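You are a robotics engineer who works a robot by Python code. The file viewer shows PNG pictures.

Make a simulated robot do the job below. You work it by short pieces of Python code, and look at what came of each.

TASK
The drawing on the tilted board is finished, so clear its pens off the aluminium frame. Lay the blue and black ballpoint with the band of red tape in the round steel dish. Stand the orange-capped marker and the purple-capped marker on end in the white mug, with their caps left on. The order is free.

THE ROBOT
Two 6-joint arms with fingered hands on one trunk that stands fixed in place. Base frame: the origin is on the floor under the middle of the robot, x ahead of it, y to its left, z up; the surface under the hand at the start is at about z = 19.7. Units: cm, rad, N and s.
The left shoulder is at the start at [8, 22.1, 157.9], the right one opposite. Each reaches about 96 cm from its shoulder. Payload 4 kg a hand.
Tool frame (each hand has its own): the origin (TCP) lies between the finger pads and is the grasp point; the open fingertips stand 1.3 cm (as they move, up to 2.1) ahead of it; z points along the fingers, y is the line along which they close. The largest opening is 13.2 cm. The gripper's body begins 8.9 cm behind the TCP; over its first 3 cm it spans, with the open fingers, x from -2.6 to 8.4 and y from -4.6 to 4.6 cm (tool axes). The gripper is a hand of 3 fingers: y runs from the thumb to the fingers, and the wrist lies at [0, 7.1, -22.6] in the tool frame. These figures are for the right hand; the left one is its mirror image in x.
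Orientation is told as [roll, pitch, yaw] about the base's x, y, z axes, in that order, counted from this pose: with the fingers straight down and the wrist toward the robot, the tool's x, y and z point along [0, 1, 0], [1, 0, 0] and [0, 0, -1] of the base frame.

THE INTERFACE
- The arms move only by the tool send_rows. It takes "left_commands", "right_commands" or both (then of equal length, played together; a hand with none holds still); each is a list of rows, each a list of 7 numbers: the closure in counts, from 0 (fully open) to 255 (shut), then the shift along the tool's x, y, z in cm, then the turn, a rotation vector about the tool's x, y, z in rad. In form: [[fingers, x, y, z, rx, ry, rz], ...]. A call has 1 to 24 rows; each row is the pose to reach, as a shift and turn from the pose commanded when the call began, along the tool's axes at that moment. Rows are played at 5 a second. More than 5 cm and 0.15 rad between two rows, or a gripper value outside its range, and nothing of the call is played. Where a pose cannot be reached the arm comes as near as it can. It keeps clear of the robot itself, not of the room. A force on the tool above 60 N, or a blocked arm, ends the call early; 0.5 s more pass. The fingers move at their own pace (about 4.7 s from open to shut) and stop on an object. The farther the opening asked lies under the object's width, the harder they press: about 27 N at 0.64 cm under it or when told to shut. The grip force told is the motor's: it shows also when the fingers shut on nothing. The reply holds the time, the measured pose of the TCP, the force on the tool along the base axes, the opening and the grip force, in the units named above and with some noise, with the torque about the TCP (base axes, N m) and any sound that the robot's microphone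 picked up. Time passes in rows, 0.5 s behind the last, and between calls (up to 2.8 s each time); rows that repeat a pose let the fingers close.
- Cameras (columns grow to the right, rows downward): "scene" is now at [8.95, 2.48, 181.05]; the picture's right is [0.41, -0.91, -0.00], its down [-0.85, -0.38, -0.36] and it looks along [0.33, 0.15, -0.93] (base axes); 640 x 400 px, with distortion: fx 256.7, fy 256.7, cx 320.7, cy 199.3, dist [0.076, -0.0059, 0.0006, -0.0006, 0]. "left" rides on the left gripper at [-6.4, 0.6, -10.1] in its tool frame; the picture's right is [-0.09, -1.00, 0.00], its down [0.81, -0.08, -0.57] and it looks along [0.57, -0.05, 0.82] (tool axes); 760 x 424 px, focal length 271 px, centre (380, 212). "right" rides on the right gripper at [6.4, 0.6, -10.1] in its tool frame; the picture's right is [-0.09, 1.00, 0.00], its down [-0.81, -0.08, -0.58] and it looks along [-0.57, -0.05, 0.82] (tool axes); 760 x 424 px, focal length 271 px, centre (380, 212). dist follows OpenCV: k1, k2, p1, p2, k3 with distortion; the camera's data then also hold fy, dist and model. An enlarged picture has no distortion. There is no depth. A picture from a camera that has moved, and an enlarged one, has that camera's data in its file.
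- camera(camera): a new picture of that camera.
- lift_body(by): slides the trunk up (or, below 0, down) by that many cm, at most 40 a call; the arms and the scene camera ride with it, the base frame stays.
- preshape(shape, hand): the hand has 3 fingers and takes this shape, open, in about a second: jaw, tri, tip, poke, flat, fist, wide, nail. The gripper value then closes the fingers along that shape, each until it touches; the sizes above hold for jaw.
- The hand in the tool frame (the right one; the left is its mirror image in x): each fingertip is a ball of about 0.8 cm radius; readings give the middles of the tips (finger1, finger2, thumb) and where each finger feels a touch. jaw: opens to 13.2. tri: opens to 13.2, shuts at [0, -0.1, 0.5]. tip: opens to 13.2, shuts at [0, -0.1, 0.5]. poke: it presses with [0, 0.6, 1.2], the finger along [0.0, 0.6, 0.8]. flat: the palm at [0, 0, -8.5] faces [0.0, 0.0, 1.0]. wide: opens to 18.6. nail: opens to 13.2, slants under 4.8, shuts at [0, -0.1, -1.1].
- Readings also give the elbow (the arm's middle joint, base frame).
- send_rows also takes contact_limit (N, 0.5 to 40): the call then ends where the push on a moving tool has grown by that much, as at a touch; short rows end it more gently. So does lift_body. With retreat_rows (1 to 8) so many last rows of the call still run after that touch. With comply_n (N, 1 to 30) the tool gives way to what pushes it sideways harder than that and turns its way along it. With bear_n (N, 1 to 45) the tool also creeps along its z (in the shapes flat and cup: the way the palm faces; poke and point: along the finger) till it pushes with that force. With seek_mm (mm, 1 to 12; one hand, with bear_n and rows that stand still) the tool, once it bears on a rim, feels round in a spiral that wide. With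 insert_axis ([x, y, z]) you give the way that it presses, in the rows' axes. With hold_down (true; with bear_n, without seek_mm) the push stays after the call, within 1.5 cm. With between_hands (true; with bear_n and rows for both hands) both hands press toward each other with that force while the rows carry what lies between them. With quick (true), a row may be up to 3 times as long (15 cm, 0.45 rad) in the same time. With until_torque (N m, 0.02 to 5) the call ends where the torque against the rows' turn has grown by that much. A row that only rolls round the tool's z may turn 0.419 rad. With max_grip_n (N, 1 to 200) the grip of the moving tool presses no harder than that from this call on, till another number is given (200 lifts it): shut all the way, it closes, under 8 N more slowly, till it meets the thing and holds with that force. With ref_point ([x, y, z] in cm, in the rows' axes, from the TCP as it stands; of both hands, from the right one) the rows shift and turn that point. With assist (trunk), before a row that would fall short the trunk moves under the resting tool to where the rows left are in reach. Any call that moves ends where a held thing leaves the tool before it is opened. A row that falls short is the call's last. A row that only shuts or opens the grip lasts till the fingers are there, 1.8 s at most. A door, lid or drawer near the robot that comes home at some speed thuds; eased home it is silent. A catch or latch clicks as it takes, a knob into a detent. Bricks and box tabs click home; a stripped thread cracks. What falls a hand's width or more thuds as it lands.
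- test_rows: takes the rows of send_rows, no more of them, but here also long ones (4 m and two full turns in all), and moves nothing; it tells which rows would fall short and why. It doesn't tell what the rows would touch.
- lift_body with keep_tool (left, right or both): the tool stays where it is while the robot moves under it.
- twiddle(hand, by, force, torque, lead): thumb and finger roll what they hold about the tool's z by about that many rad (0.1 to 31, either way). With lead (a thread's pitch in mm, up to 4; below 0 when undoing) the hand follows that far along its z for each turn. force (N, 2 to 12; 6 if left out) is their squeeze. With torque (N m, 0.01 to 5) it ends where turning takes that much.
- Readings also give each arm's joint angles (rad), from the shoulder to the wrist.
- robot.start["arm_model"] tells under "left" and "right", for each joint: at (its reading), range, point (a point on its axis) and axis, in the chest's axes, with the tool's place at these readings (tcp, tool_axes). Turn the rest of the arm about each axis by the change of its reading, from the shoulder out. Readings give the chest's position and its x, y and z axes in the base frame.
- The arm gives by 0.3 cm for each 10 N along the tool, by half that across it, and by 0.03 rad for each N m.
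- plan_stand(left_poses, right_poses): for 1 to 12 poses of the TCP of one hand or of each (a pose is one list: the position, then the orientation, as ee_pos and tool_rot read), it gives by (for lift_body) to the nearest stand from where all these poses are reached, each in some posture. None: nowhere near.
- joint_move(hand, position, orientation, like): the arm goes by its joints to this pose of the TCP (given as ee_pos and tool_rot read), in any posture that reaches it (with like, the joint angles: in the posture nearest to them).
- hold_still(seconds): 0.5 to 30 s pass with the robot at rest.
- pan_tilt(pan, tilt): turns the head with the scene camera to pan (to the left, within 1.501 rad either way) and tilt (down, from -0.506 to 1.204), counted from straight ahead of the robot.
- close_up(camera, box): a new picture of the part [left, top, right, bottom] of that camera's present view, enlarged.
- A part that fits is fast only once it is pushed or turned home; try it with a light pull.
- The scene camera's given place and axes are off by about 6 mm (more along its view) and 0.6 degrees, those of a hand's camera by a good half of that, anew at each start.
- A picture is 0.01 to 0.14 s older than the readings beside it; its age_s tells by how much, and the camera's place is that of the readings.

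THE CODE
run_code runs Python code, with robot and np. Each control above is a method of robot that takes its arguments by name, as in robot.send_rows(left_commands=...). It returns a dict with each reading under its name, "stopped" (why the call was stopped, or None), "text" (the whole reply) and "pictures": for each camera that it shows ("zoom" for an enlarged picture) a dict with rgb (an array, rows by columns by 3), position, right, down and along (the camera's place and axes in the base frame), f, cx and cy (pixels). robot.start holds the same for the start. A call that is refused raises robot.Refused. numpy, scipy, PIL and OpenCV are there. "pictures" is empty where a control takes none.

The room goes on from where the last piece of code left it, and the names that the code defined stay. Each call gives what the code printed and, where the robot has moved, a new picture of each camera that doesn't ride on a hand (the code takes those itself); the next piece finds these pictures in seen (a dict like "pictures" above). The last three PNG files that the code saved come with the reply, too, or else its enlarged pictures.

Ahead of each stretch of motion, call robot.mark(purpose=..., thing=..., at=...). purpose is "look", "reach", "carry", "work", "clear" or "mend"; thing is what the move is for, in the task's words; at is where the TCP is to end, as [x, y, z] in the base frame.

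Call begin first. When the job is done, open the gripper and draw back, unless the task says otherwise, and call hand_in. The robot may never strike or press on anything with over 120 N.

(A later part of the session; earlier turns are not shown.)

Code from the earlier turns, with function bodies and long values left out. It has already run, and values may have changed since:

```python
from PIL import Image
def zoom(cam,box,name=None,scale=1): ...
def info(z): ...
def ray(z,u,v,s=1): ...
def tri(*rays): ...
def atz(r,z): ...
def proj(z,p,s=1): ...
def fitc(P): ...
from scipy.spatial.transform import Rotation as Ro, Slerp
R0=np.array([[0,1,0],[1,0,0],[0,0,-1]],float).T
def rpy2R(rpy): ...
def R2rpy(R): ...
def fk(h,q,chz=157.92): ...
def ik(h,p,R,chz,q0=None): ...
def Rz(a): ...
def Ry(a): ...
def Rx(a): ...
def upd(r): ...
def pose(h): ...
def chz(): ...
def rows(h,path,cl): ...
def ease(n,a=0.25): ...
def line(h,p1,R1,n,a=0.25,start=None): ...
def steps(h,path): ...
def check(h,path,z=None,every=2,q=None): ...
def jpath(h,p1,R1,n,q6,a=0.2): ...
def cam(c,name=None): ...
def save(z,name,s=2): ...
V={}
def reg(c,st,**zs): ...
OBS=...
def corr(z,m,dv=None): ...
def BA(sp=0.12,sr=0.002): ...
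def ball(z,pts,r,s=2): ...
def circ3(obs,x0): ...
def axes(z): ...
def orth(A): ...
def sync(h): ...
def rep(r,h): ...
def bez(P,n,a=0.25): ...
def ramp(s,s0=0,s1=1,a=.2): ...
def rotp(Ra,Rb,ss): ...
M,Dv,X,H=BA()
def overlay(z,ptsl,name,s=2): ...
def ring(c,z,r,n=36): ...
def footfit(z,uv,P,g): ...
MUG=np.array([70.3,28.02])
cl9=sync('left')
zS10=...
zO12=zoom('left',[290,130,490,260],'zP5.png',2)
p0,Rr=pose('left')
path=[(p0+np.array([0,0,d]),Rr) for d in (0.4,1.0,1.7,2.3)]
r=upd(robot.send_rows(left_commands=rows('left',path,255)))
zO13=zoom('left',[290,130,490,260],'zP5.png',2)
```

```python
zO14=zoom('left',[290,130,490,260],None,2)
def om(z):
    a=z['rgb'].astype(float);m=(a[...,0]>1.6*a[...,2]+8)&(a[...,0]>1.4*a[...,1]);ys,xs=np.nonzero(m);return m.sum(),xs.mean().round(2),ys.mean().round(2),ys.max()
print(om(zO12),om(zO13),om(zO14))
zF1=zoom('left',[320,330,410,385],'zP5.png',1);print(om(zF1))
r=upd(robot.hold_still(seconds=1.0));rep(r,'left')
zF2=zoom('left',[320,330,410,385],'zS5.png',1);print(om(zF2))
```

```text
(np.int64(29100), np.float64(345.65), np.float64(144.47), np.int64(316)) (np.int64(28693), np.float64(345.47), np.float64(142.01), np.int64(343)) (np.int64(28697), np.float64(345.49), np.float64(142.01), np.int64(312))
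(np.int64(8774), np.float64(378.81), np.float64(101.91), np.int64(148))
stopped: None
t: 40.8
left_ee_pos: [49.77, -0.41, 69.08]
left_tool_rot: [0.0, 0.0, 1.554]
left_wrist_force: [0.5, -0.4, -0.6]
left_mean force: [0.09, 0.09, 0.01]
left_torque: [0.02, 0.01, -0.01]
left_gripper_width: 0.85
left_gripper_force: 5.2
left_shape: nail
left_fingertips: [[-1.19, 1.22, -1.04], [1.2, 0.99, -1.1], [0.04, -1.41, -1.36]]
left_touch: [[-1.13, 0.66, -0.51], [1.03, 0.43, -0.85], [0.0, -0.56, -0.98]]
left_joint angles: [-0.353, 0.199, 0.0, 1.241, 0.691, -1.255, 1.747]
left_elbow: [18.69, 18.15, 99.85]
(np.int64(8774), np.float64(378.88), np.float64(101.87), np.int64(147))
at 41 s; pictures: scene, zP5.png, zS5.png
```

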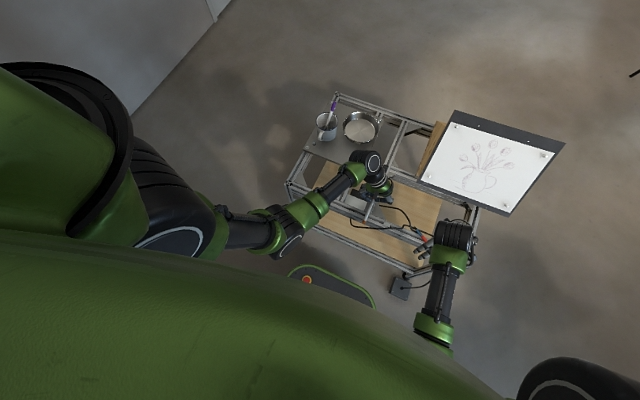

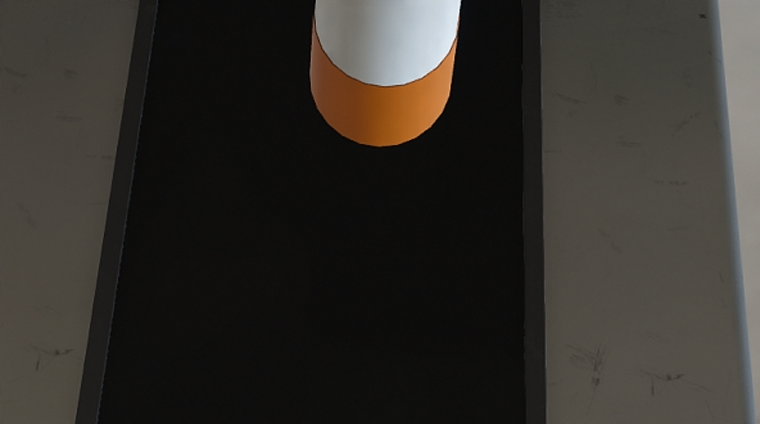

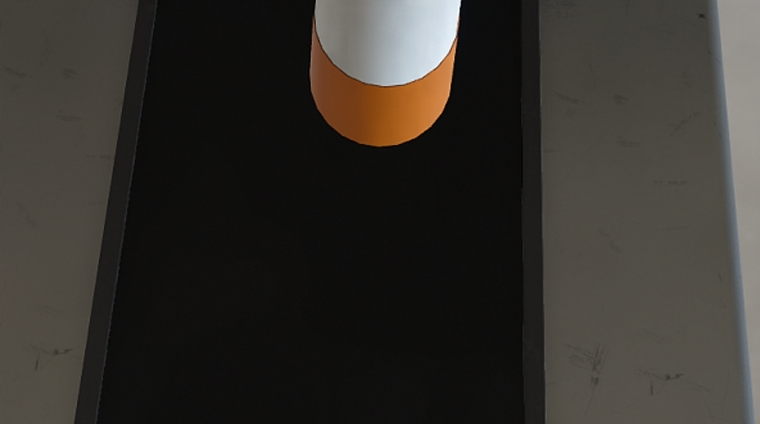

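```python
sync('left')
P=pose('left')
footO=footfit(corr(zF2,M['left']),(762,156),P,10.6);print(footO)
print('purple top',tri(ray(corr(zS10,M['scene'],Dv[('scene',8)]),573,207,2),ray(corr(cl9,M['left']),832,298,2)))
def align(a,b):
    a=a/np.linalg.norm(a);b=b/np.linalg.norm(b);c=np.cross(a,b);return Ro.from_rotvec(c/np.linalg.norm(c)*np.arctan2(np.linalg.norm(c),a@b)).as_matrix()
Rb=Rz(5)@Ry(-77)@Rz(90)@R0
dO=np.array([1.85,-1.75,7.3]);fO=np.array([0.05,-0.65])
RM2=align(Rb@(np.array([0,-.08,-.6])-footO),dO)@Rb;print(RM2)
pm=np.r_[MUG+fO,79.0]-RM2@footO
p0,Rr=P
pts,s=bez([p0,p0+[1,1,12],pm+[-13,-14,0.5],pm],24,.3)
path=list(zip(pts,rotp(Rr,RM2,ramp(np.arange(1,25)/24,0.05,1,.3))))
print(steps('left',path))
for p,R in path[::2]: print(p,'foot',p+R@footO)
check('left',path+[(pm-[0,0,10.3],RM2)],every=4)
print(robot.test_rows(left_commands=rows('left',path[1:]+[(pm-[0,0,10.3],RM2)],255))['text'])
```

```text
left read [49.77, -0.41, 69.08] [0.0, 0.0, 1.554] cam [50.11  -0.362 69.031] [0.    0.    1.555]
[10.6   -0.157 -0.237]
purple top (array([76.029, 27.342, 81.148]), [0.05, 0.05])
[[-0.273 -0.031  0.962]
 [ 0.23   0.968  0.097]
 [-0.934  0.248 -0.257]]
(np.float64(2.5916056464554935), 0.0825840320394601)
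[50.125 -0.347 69.21 ] foot [39.524 -0.334 69.449]
[50.295 -0.17  70.628] foot [39.691 -0.139 70.664]
[50.874  0.453 73.376] foot [40.292  0.554 72.709]
[52.29   2.002 77.14 ] foot [41.854  2.241 75.28 ]
[54.663  4.612 80.912] foot [44.645  5.072 77.466]
[57.53   7.764 83.85 ] foot [48.207  8.491 78.851]
[60.697 11.238 86.024] foot [52.314 12.261 79.612]
[64.043 14.894 87.531] foot [56.819 16.235 79.885]
[67.487 18.643 88.456] foot [61.611 20.314 79.788]
[70.405 21.805 88.832] foot [65.836 23.768 79.467]
[72.361 23.917 88.902] foot [68.715 26.075 79.181]
[73.34  24.973 88.885] foot [70.168 27.226 79.021]
0 [50.125 -0.347 69.21 ] [-0.349  0.209  0.     1.228  0.694 -1.256  1.743] 0.0 elbow [ 19.  18. 100.]
4 [50.874  0.453 73.376] [-0.348  0.153  0.     1.427  0.639 -1.312  1.78 ] 0.0 elbow [17. 19. 99.]
8 [54.663  4.612 80.912] [-0.29   0.073  0.     1.716  0.545 -1.339  1.679] 0.0 elbow [14. 20. 99.]
12 [60.697 11.238 86.024] [-0.149  0.038  0.     1.813  0.551 -1.233  1.374] 0.0 elbow [13. 21. 99.]
16 [67.487 18.643 88.456] [ 0.029  0.064  0.     1.704  0.724 -1.036  0.914] 0.0 elbow [14. 22. 99.]
20 [72.361 23.917 88.902] [ 0.15   0.138  0.     1.492  0.99  -0.895  0.451] 0.0 elbow [17. 23. 99.]
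24 [73.462 25.105 78.58 ] [ 0.175  0.249  0.     0.999  1.377 -0.753 -0.116] 0.0 elbow [ 21.  24. 101.]
every row is in reach
left fingertips at the last pose, as now bent (base frame): [[72.4, 26.0, 80.0], [71.8, 26.4, 77.7], [72.0, 23.8, 78.4]]
at 41 s; pictures: scene
```

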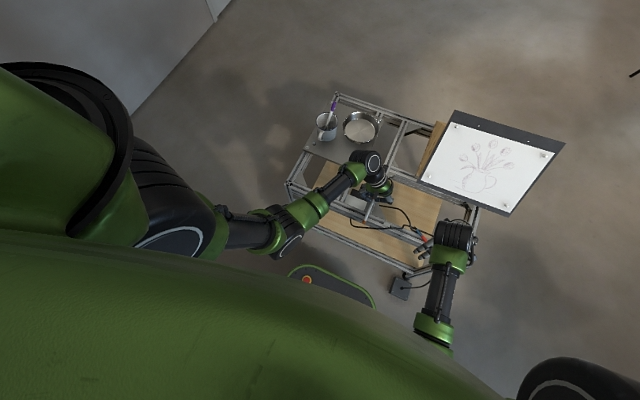

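```python
robot.mark(purpose='carry',thing='orange-capped marker',at=list(pm))
r=upd(robot.send_rows(left_commands=rows('left',path,255)));rep(r,'left')
cl15=sync('left');Image.fromarray(cl15['rgb']).save('left.png');P15=pose('left')
zM15=zoom('left',[230,254,480,424],None,2)
overlay(corr(zM15,M['left']),ring(MUG,76.1,4.45)+ring(MUG,68.6,3.97)+[P15[0]+P15[1]@footO,np.r_[MUG+fO,68.6]],'o1.png')
```

```text
stopped: None
t: 45.9
left_ee_pos: [73.26, 25.29, 88.65]
left_tool_rot: [-1.298, -0.248, 1.61]
left_wrist_force: [-0.2, 0.2, 0.2]
left_torque: [0.01, -0.01, 0.0]
left_gripper_width: 0.71
left_gripper_force: 4.7
left_shape: nail
left_fingertips: [[-1.19, 1.22, -1.04], [1.16, 0.96, -0.96], [0.0, -1.31, -1.13]]
left_touch: [[-0.93, 0.54, -0.56], [1.1, 0.44, -0.72], [0.0, -0.73, -0.9]]
left_joint angles: [0.178, 0.155, 0.0, 1.435, 1.066, -0.871, 0.333]
left_elbow: [17.3, 23.83, 99.62]
left joints allow a turn about the tool's z of: [4.189, -1.396]
left read [73.26, 25.29, 88.65] [-1.298, -0.248, 1.61] cam [73.293 25.275 88.844] [-1.298 -0.246  1.609]
at 46 s; pictures: scene, left.png, o1.png
```

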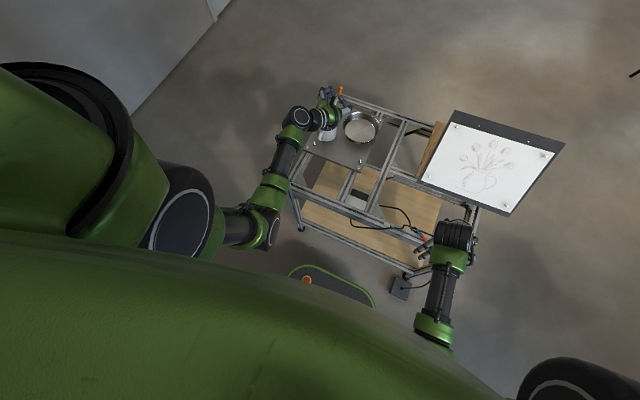

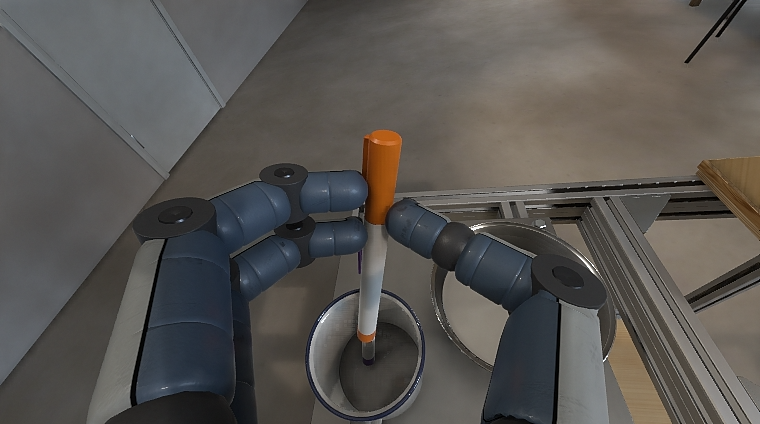

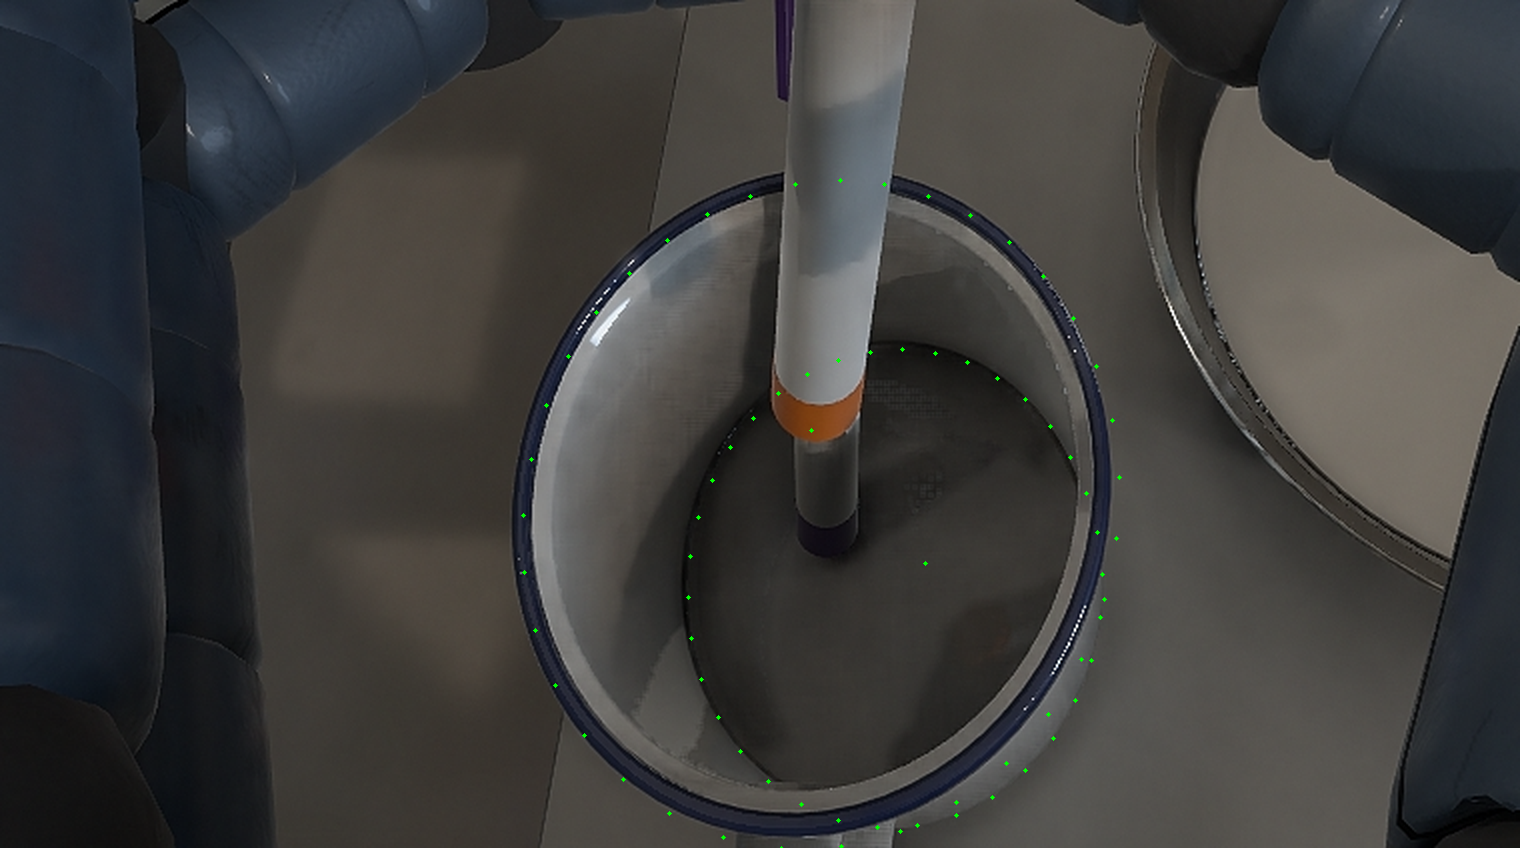

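```python
footO=footfit(corr(zM15,M['left']),(816,401),P15,10.6);print(footO)
p0,Rr=P15
dO=np.array([1.85,-1.8,7.3]);fO=np.array([0.15,-0.6])
RM3=align(Rr@(np.array([0,-.08,-.5])-footO),dO)@Rr
pt=np.r_[MUG+fO,68.85]-RM3@footO;print(pt,RM3)
robot.mark(purpose='carry',thing='orange-capped marker',at=list(pt))
r=upd(robot.send_rows(left_commands=rows('left',line('left',pt,RM3,20,.2),255),contact_limit=2));rep(r,'left')
cl16=sync('left');Image.fromarray(cl16['rgb']).resize((1520,848),Image.LANCZOS).save('left.png')
zS16=zoom('scene',[295,85,385,150],'zS5.png',2)
```

```text
[10.6   -0.205  0.161]
[73.462 25.082 78.744] [[-0.299 -0.033  0.954]
 [ 0.238  0.965  0.108]
 [-0.924  0.259 -0.281]]
stopped: None
t: 50.9
left_ee_pos: [73.45, 25.18, 78.59]
left_tool_rot: [-1.284, -0.261, 1.606]
left_wrist_force: [0.3, -0.6, 0.4]
left_torque: [0.01, 0.0, 0.0]
left_gripper_width: 0.76
left_gripper_force: 4.9
left_shape: nail
left_fingertips: [[-1.19, 1.22, -1.04], [1.18, 1.02, -1.07], [0.02, -1.15, -1.29]]
left_touch: [[-1.1, 0.65, -0.51], [1.08, 0.43, -0.94], [0.04, -0.56, -0.91]]
left_joint angles: [0.171, 0.236, 0.0, 1.037, 1.323, -0.749, -0.054]
left_elbow: [20.22, 24.19, 100.09]
left joints allow a turn about the tool's z of: [4.189, -1.396]
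left read [73.45, 25.18, 78.59] [-1.284, -0.261, 1.606] cam [73.487 25.166 78.578] [-1.283 -0.26   1.605]
at 51 s; pictures: scene, left.png, zS5.png
```

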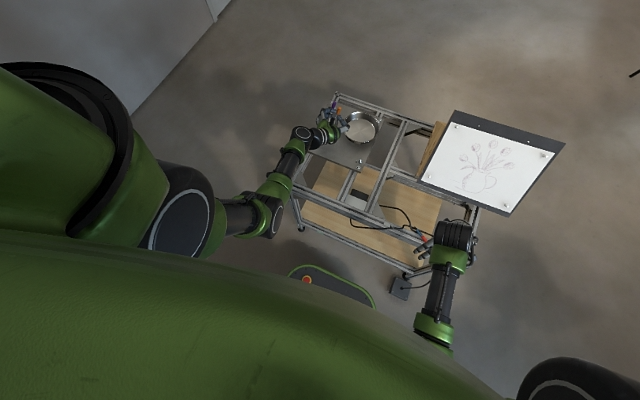

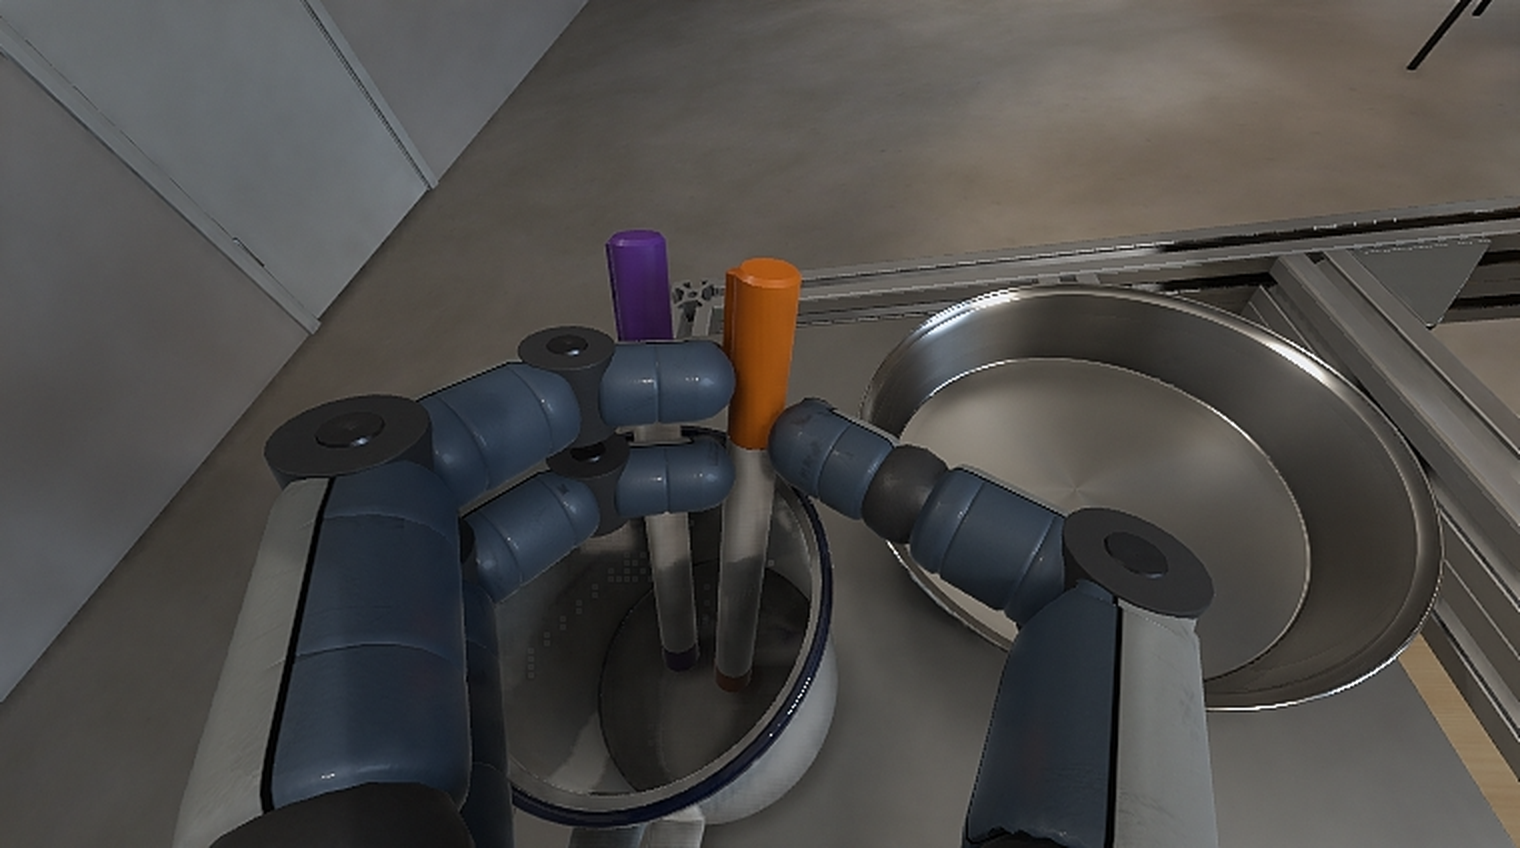

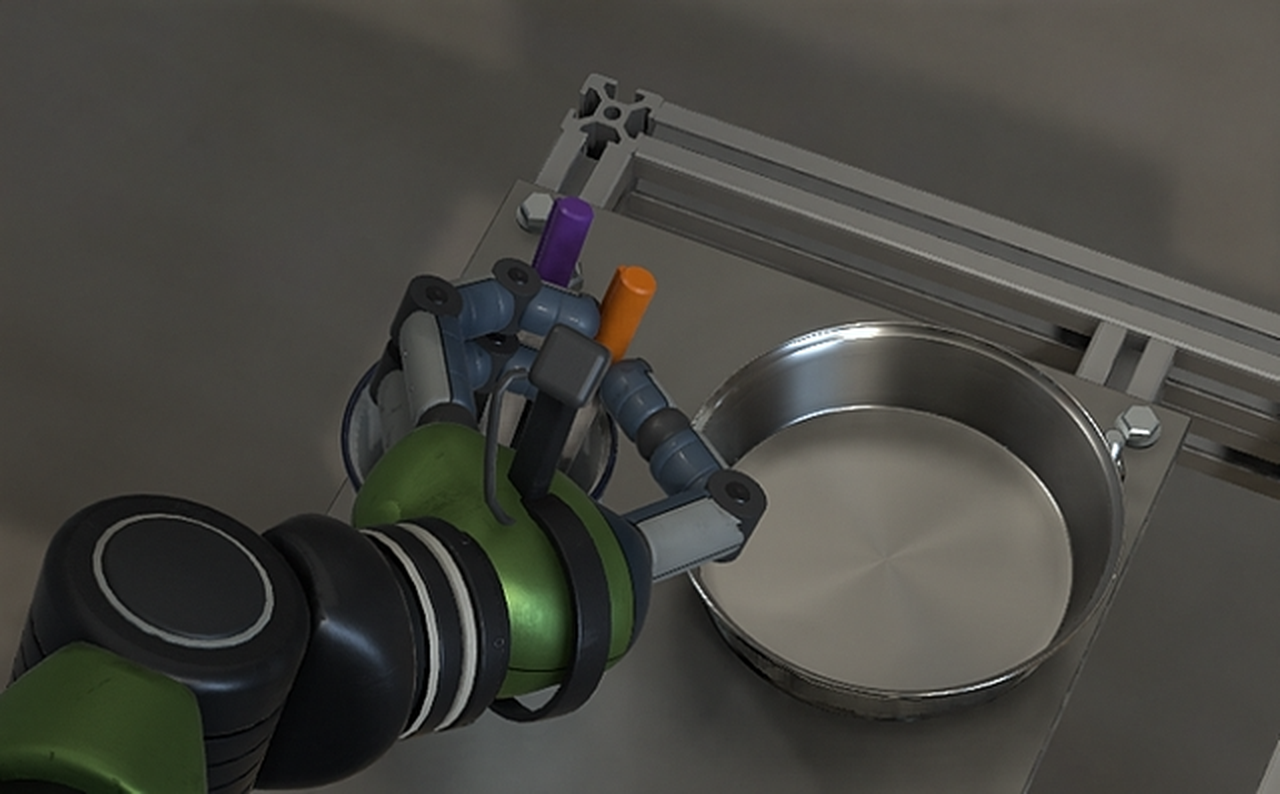

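```python
zD16=zoom('left',[415,135,735,365],'zD16.png',2)
robot.mark(purpose='clear',thing='orange-capped marker',at=list(pose('left')[0]))
r=upd(robot.send_rows(left_commands=[[198,0,0,0,0,0,0]]));rep(r,'left')
cl17=sync('left');Image.fromarray(cl17['rgb']).resize((1520,848),Image.LANCZOS).save('left.png')
cr17=sync('right');P17=pose('right')
zB17=zoom('right',[280,50,470,245],'zB17.png',2)
```

```text
stopped: None
t: 52.2
left_ee_pos: [73.27, 25.03, 78.59]
left_tool_rot: [-1.282, -0.261, 1.604]
left_wrist_force: [-0.3, -0.2, -0.7]
left_mean force: [-0.14, -0.19, 0.15]
left_torque: [0.0, 0.0, -0.01]
left_gripper_width: 2.92
left_gripper_force: 0.0
left_shape: nail
left_fingertips: [[-1.12, 2.24, -1.02], [1.21, 2.16, -1.14], [0.0, -2.42, -1.21]]
left_joint angles: [0.171, 0.236, 0.0, 1.037, 1.323, -0.749, -0.054]
left_elbow: [20.22, 24.19, 100.09]
left joints allow a turn about the tool's z of: [4.189, -1.396]
left read [73.27, 25.03, 78.59] [-1.282, -0.261, 1.604] cam [73.47  25.164 78.522] [-1.283 -0.26   1.605]
right read [41.83, -24.41, 74.14] [-0.004, -0.001, 2.554] cam [ 41.761 -24.335  74.096] [-0.004 -0.     2.555]
at 52 s; pictures: scene, zD16.png, left.png, zB17.png
```

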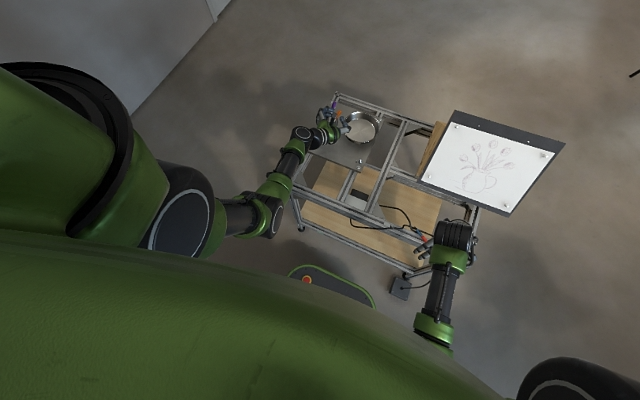

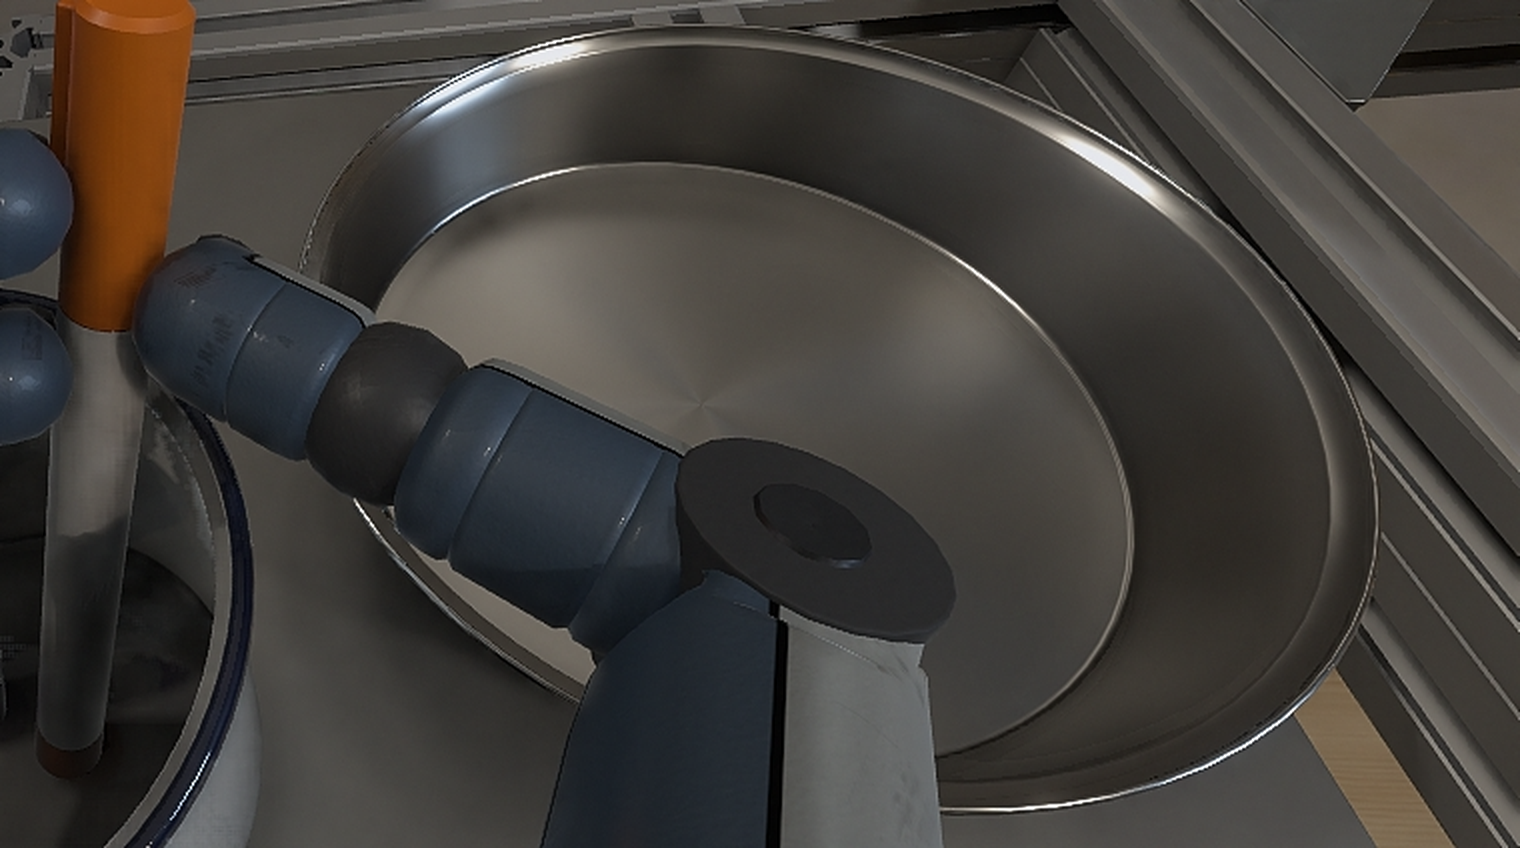

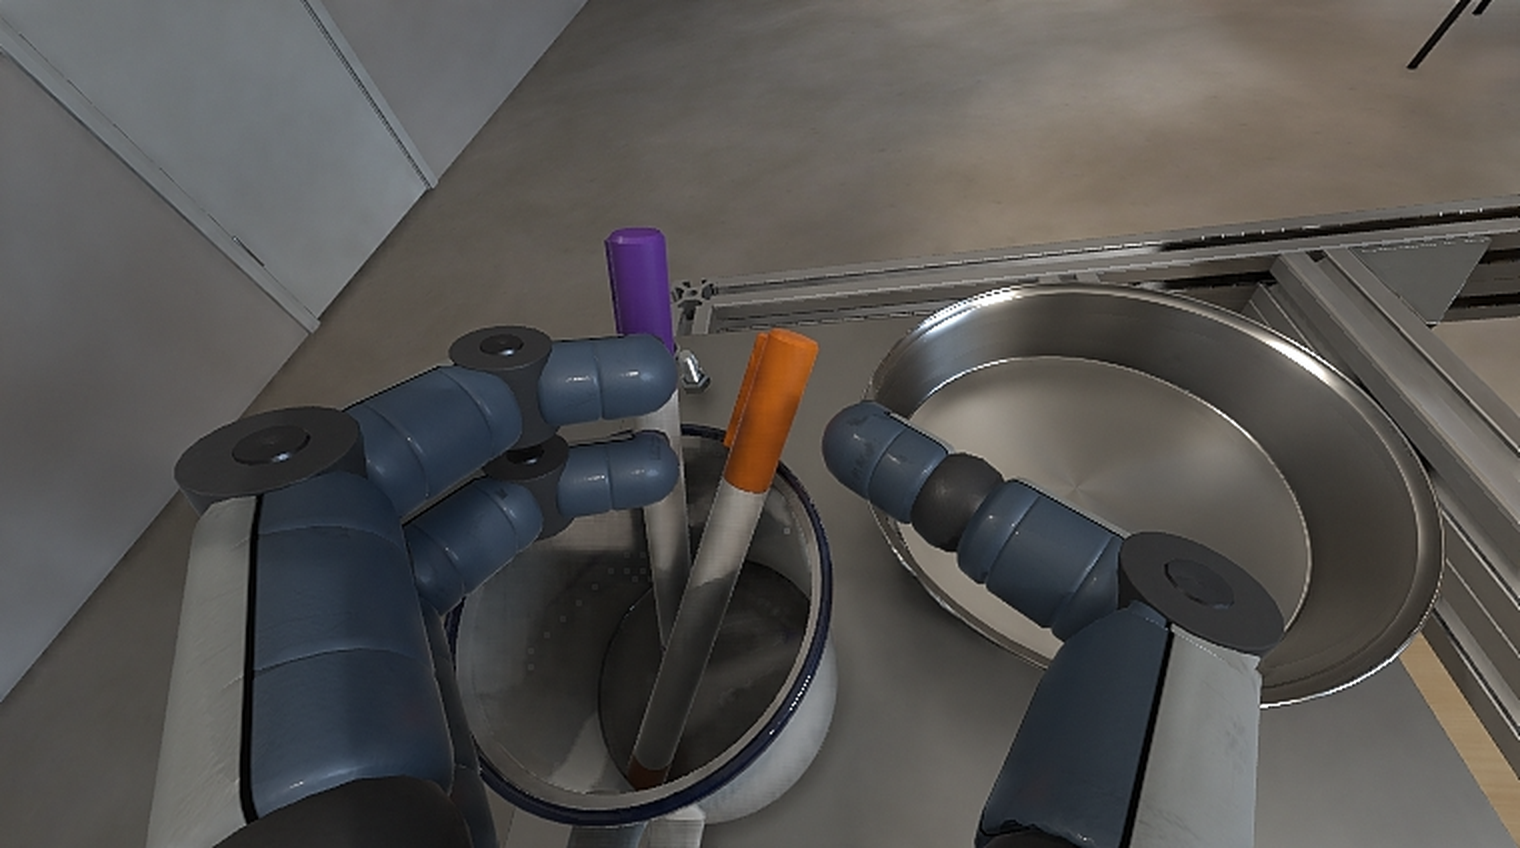

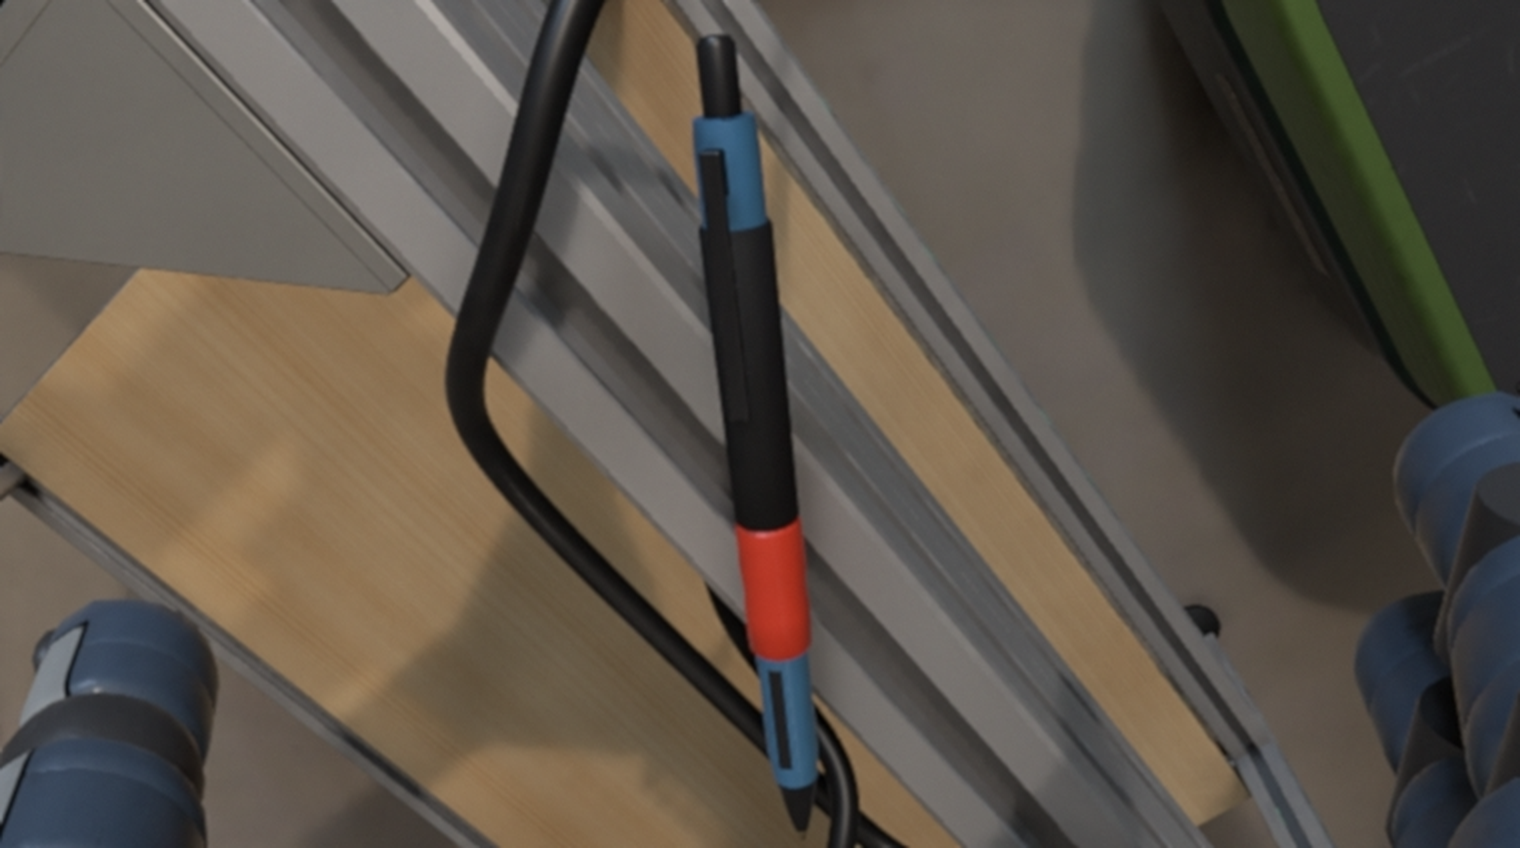

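```python
reg('left',16,zD16=zD16,cl16=cl16,cl17=cl17);reg('right',17,zB17=zB17);reg('left',9,cl9=cl9);reg('scene',16,zS16=zS16)
OBS['dish'].update(zD16=(703,406),zS16=(886,561));OBS['FP'].update(cl16=(693,294),cl9=(682,294),zS16=(612,113));OBS['RG'].update(zB17=(411,276));OBS['tip'].update(zB17=(804,838))
OBS['s3'].update(cl9=(700,371))
M,Dv,X,H=BA();print(M,X['dish'],Dv[('right',17)],Dv[('right',2)])
CZ={v:corr(z,M[c],Dv[(c,s)]) for v,(c,s,z) in V.items()}
print('dish rim',circ3(dict(zD16=[(700,24),(450,77),(320,215),(950,65),(1200,207),(1350,385),(1380,520),(1330,680),(1200,770),(1000,814),(450,618)],zM8=[(905,100),(930,280),(1050,475),(1300,672)],zM2=[(161,380),(870,385)]),[76,15,72,7.4]))
print('dish rim in',circ3(dict(zD16=[(700,47),(950,90),(1200,240),(1331,490),(1290,660),(1170,750),(1000,786),(325,255)],zM2=[(180,380),(850,385)]),[76,15,72,7.4]))
print('dish floor',circ3(dict(zD16=[(640,162),(450,217),(385,292),(850,202),(1020,310),(1132,520),(1060,697),(960,750)],zM8=[(940,150),(975,5),(1200,587),(1320,623)],zM2=[(520,434),(350,402),(260,340),(680,408),(780,342)]),[76,15,69,6.2]))
zS17=zoom('scene',[305,90,365,145],'zS5.png',2)
f_=atz(ray(CZ['cl17'],646,776,2),69.0);o,d=ray(CZ['cl17'],793,342,2)
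b=d@(o-f_);t=-b-np.sqrt(b*b-((o-f_)@(o-f_)-13.65**2)+0j),-b+np.sqrt(b*b-((o-f_)@(o-f_)-13.65**2)+0j)
print(f_,[o+d*x.real for x in t])
for n,(uv,zz) in dict(btnl=((697,42),.6),btnr=((734,40),.6),bl=((700,232),.6),br=((772,226),.6),rl=((736,523),.6),rr=((800,518),.6),r2l=((750,648),.6),r2r=((810,645),.6),cl=((777,780),.6),cr=((818,777),.6),tip=((804,838),.6)).items():
    print(n,atz(ray(CZ['zB17'],*uv,2),H+zz))
print('btn',tri(ray(CZ['zB17'],716,39,2),ray(CZ['zR3'],643,817,2),ray(CZ['zB2'],805,685,2),ray(CZ['zB3'],722,222,2)),X['tip'])
print('cable',[atz(ray(CZ['zB17'],*uv,2),67) for uv in [(465,380),(520,495),(620,600),(740,710)]],[atz(ray(CZ['zR3'],*uv,2),67) for uv in [(1045,550),(1020,390),(960,230),(900,70)]])
zFR=zoom('right',[190,120,600,260],'zFR.png',2)
```

```text
cost 26.110772768970197 83 H 66.98449174177762 +- 0.14132754062099018
{'scene': array([ 0.089, -0.26 , -0.203,  0.013, -0.005, -0.005]), 'left': array([ 0.152, -0.059,  0.173, -0.001,  0.002, -0.003]), 'right': array([-0.016,  0.06 , -0.817, -0.001, -0.001, -0.004])} [76.307 15.463 69.586] [ 0.034 -0.049  0.076 -0.    -0.     0.   ] [ 0.032  0.03  -0.047  0.    -0.001 -0.   ]
dish rim (array([76.309, 15.536, 72.56 ,  7.511]), np.float64(0.15248714716750555))
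dish rim in (array([76.267, 15.461, 72.355,  7.115]), np.float64(0.059789582254999196))
dish floor (array([76.274, 15.539, 69.737,  6.309]), np.float64(0.12383845928479875))
[67.316 29.625 69.   ] [array([74.39 , 24.148, 79.31 ]), array([77.854, 24.627, 76.091])]
btnl [ 39.511 -29.046  67.584]
btnr [ 39.124 -28.764  67.584]
bl [ 41.023 -27.257  67.584]
br [ 40.183 -26.685  67.584]
rl [ 43.544 -23.482  67.584]
rr [ 42.676 -22.9    67.584]
r2l [ 44.909 -21.484  67.584]
r2r [ 44.054 -20.877  67.584]
cl [ 46.403 -18.888  67.584]
cr [ 45.754 -18.46   67.584]
tip [ 46.91  -17.419  67.584]
btn (array([ 39.285, -28.92 ,  67.519]), [0.02, 0.06, 0.04, 0.03]) [ 46.897 -17.41   67.593]
cable [array([ 45.457, -27.811,  67.   ]), array([ 46.21 , -25.907,  67.   ]), array([ 46.301, -23.404,  67.   ]), array([ 46.185, -20.264,  67.   ])] [array([ 47.331, -25.369,  67.   ]), array([ 47.712, -22.917,  67.   ]), array([ 47.531, -20.561,  67.   ]), array([ 47.362, -18.34 ,  67.   ])]
at 52 s; pictures: zS5.png, zFR.png
```

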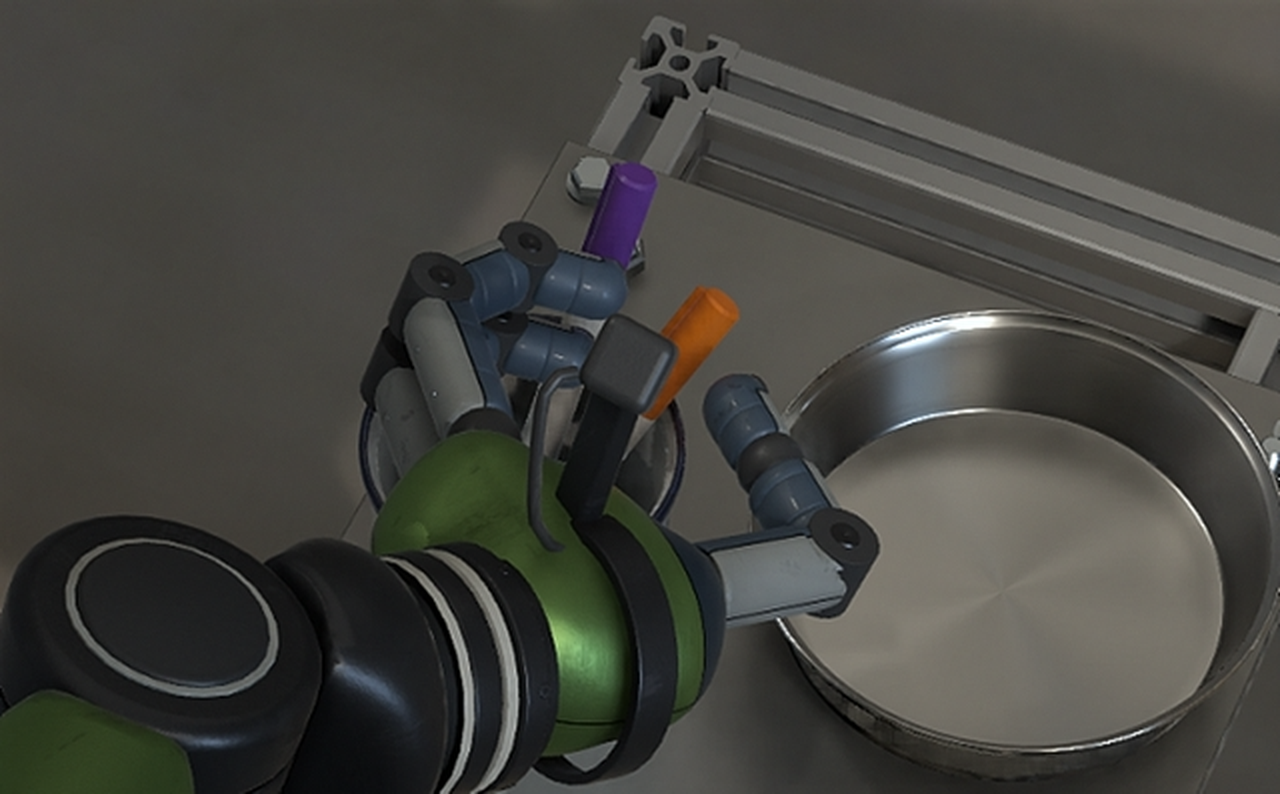

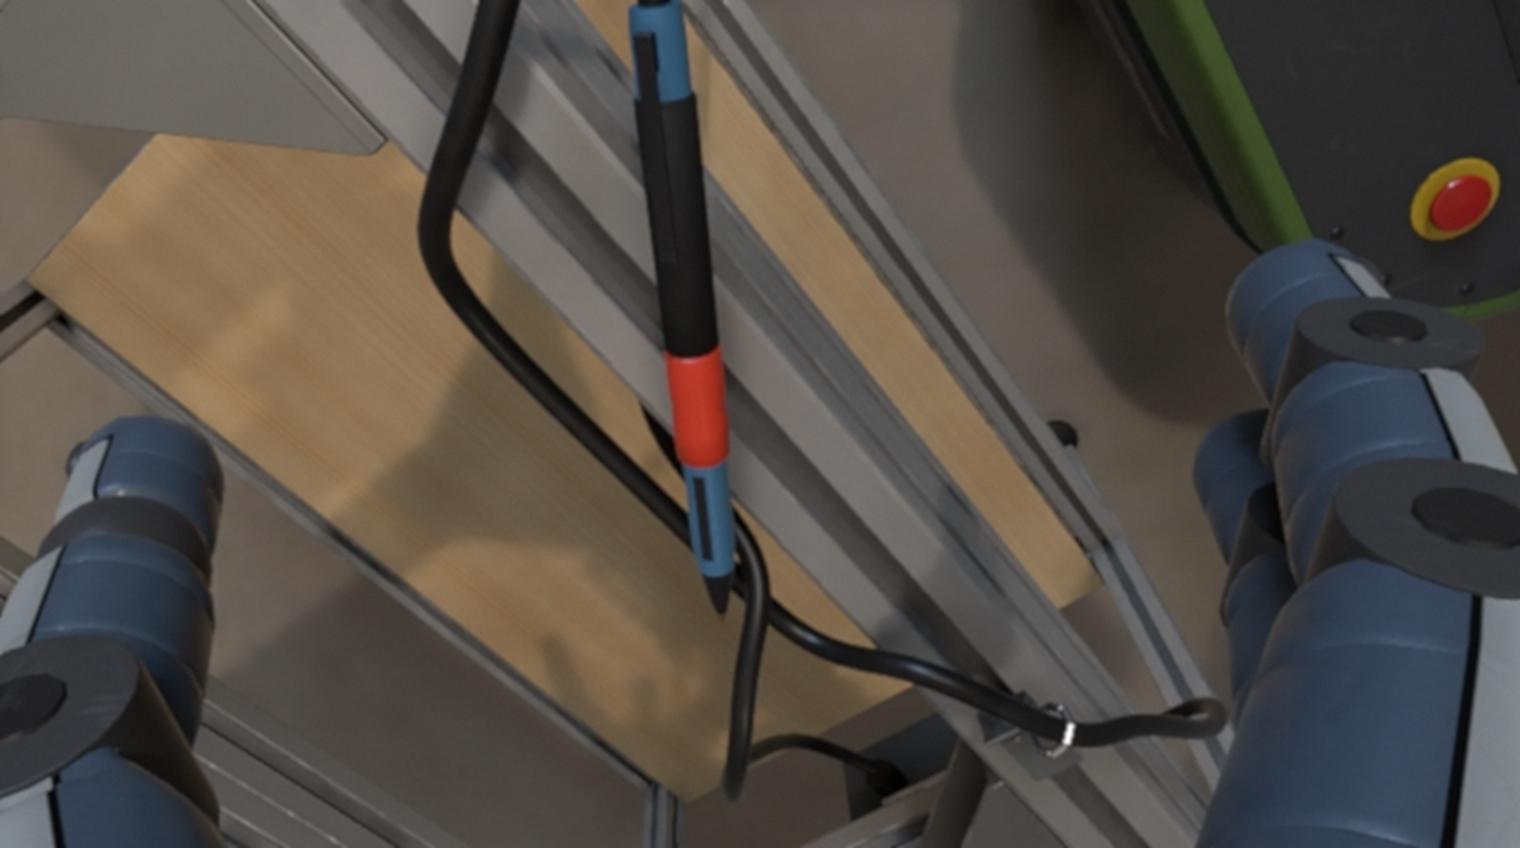

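```python
sync('left');sync('right')
p0,Rr=pose('left');pk=np.array([57,33,94.0])
pts,s=bez([p0,p0+[-6,0.5,4],pk+[4,-3,-5],pk],22,.3)
pl=list(zip(pts,[Rr]*22));cll=np.r_[[195]*5,np.linspace(185,0,17)]
BT=X['tip'].copy();BB=np.array([39.29,-28.92,67.52]);BT[2]=67.52
u=(BT-BB)/np.linalg.norm(BT-BB);BC=(BT+BB)/2
Rv=np.c_[-u,np.cross([0,0,-1],-u),[0,0,-1]]
RB=Rv@Rx(18);print(Rv,RB)
G=BC-2.9*u;pgB=G-RB@np.array([0,0,0.45]);ph=pgB+[0,0,2.6];print(G,pgB)
prr=line('right',ph,RB,22,.3);clr=np.minimum(212,np.arange(1,23)*11)
t=robot.test_rows(left_commands=rows('left',pl,cll),right_commands=rows('right',prr,clr))['text'];print(t)
check('left',pl,every=7);check('right',prr+[(pgB,RB)],every=7)
DISH=np.array([76.29,15.5])
for zc in (124,122,120,118):
  for yaw in (175,190):
    RD=Rz(yaw)@R0@Ry(11)@Rx(20)
    pD=np.r_[DISH,71.4]+RD@np.array([2.9,0,-.45])
    print(zc,yaw,pD,RD[:,0],*ik('right',pD,RD,zc,[-.5,.8,0,.6,0,-.7,-2.7]))
```

```text
left read [73.47  25.164 78.522] [-1.283 -0.26   1.605] cam [73.47  25.164 78.522] [-1.283 -0.26   1.605]
right read [ 41.761 -24.335  74.096] [-0.004 -0.     2.555] cam [ 41.761 -24.335  74.096] [-0.004 -0.     2.555]
[[-0.551 -0.834  0.   ]
 [-0.834  0.551  0.   ]
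 [-0.     0.    -1.   ]] [[-0.551 -0.793  0.258]
 [-0.834  0.524 -0.17 ]
 [ 0.    -0.309 -0.951]]
[ 41.494 -25.585  67.52 ] [ 41.378 -25.508  67.948]
every row is in reach
left fingertips at the last pose, as now bent (base frame): [[56.4, 34.8, 96.1], [55.6, 35.2, 93.9], [56.0, 30.5, 93.8]]
right fingertips at the last pose, as now bent (base frame): [[35.0, -22.8, 67.8], [36.4, -20.8, 67.8], [47.5, -29.6, 72.5]]
0 [73.372 25.173 78.587] [ 0.171  0.241  0.     1.029  1.325 -0.749 -0.056] 0.0 elbow [ 20.  24. 100.]
7 [67.763 26.613 82.906] [ 0.232  0.043  0.     1.414  1.16  -0.866  0.163] 0.0 elbow [13. 23. 99.]
14 [60.434 30.569 90.016] [ 0.4   -0.133  0.     1.809  1.078 -1.113  0.31 ] 0.0 elbow [ 7. 22. 98.]
21 [57. 33. 94.] [ 0.514 -0.181  0.     1.97   1.078 -1.266  0.36 ] 0.0 elbow [ 5. 21. 98.]
0 [ 41.759 -24.34   74.079] [-0.058 -0.275  0.     1.894 -0.453 -1.072 -2.389] 0.0 elbow [  2. -22.  99.]
7 [ 41.644 -24.693  73.013] [-0.094 -0.318  0.     1.874 -0.572 -0.969 -2.275] 0.0 elbow [ -0. -23.  99.]
14 [ 41.47  -25.226  71.4  ] [-0.153 -0.369  0.     1.819 -0.809 -0.845 -2.039] 0.0 elbow [ -2. -24. 100.]
21 [ 41.378 -25.508  70.548] [-0.187 -0.387  0.     1.776 -0.963 -0.804 -1.882] 0.0 elbow [ -2. -24. 100.]
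22 [ 41.378 -25.508  67.948] [-0.187 -0.365  0.     1.681 -1.024 -0.764 -1.796] 0.0 elbow [ -2. -24. 100.]
124 175 [75.896 12.758 72.368] [-0.086 -0.978  0.191] [-0.629  1.004  0.     0.211 -1.207 -0.727 -1.78 ] 2.241451361428813
124 190 [76.619 12.749 72.368] [ 0.17  -0.967  0.191] [-0.587  0.994  0.     0.211 -1.168 -0.486 -1.966] 0.5471777300093938
122 175 [75.896 12.758 72.368] [-0.086 -0.978  0.191] [-0.631  1.03   0.     0.211 -1.177 -0.749 -1.822] 1.4815213293670169
122 190 [76.619 12.749 72.368] [ 0.17  -0.967  0.191] [-0.588  0.935  0.     0.389 -0.98  -0.552 -2.183] 1.0558805902429451e-12
120 175 [75.896 12.758 72.368] [-0.086 -0.978  0.191] [-0.633  1.056  0.     0.211 -1.148 -0.772 -1.863] 0.7684024020064252
120 190 [76.619 12.749 72.368] [ 0.17  -0.967  0.191] [-0.588  0.876  0.     0.566 -0.84  -0.625 -2.351] 5.0540802116196857e-14
118 175 [75.896 12.758 72.368] [-0.086 -0.978  0.191] [-0.635  1.084  0.     0.211 -1.12  -0.796 -1.903] 0.10264685141245193
118 190 [76.619 12.749 72.368] [ 0.17  -0.967  0.191] [-0.588  0.85   0.     0.676 -0.762 -0.683 -2.449] 9.012085240366171e-14
at 52 s; pictures: scene
```

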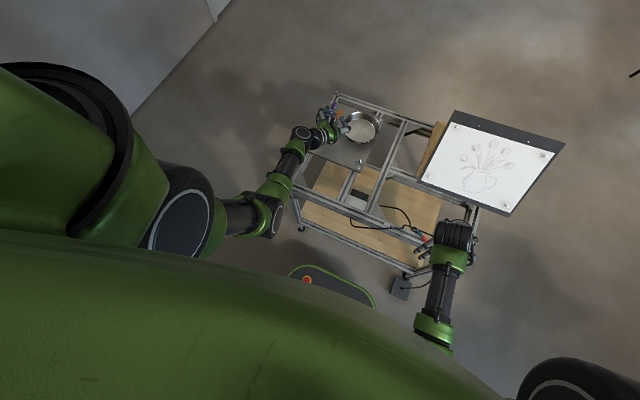

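```python
robot.mark(purpose='reach',thing='blue and black ballpoint with red tape (left hand draws clear of the mug)',at=list(pgB))
r=upd(robot.send_rows(left_commands=rows('left',pl,cll),right_commands=rows('right',prr,clr)));print(r['text'])
sync('right');P18=pose('right')
zB18=zoom('right',[180,70,580,310],'zB17.png',2)
zS18=zoom('scene',[305,90,365,145],'zS5.png',2)
```

```text
t: 56.9
left_ee_pos: [56.99, 32.9, 94.02]
left_tool_rot: [-1.279, -0.259, 1.605]
left_wrist_force: [0.7, 0.7, 0.2]
left_torque: [-0.01, -0.01, 0.0]
left_gripper_width: 13.19
left_gripper_force: 0.1
left_shape: nail
left_fingertips: [[-1.25, 7.38, 0.55], [1.19, 7.37, 0.51], [0.0, -7.49, 0.42]]
left_joint angles: [0.513, -0.182, 0.0, 1.976, 1.075, -1.271, 0.365]
left_elbow: [5.22, 20.49, 98.26]
right_ee_pos: [41.34, -25.55, 70.58]
right_tool_rot: [-0.002, 0.317, 2.553]
right_wrist_force: [0.2, 0.2, 0.0]
right_torque: [0.05, -0.01, -0.01]
right_gripper_width: 2.33
right_gripper_force: 0.0
right_shape: jaw
right_fingertips: [[1.19, 1.86, 0.51], [-1.17, 1.89, 0.5], [0.02, -2.03, 0.42]]
right_joint angles: [-0.185, -0.389, 0.0, 1.78, -0.965, -0.803, -1.878]
right_elbow: [-2.69, -24.14, 100.02]
left joints allow a turn about the tool's z of: [4.014, -1.92]
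right joints allow a turn about the tool's z of: [5.411, -0.349]
trunk travel left (down, up): [-61.2, 22.8]
chest position: [0.12, 0.03, 135.85]
chest axes: [[1.0, 0.0, -0.0009], [0.0, 1.0, -0.0002], [0.0009, 0.0002, 1.0]]
head pan, tilt: [0.421, 1.201]
right read [41.34, -25.55, 70.58] [-0.002, 0.317, 2.553] cam [ 41.239 -25.595  70.578] [-0.002  0.316  2.554]
at 57 s; pictures: scene, zB17.png, zS5.png
```

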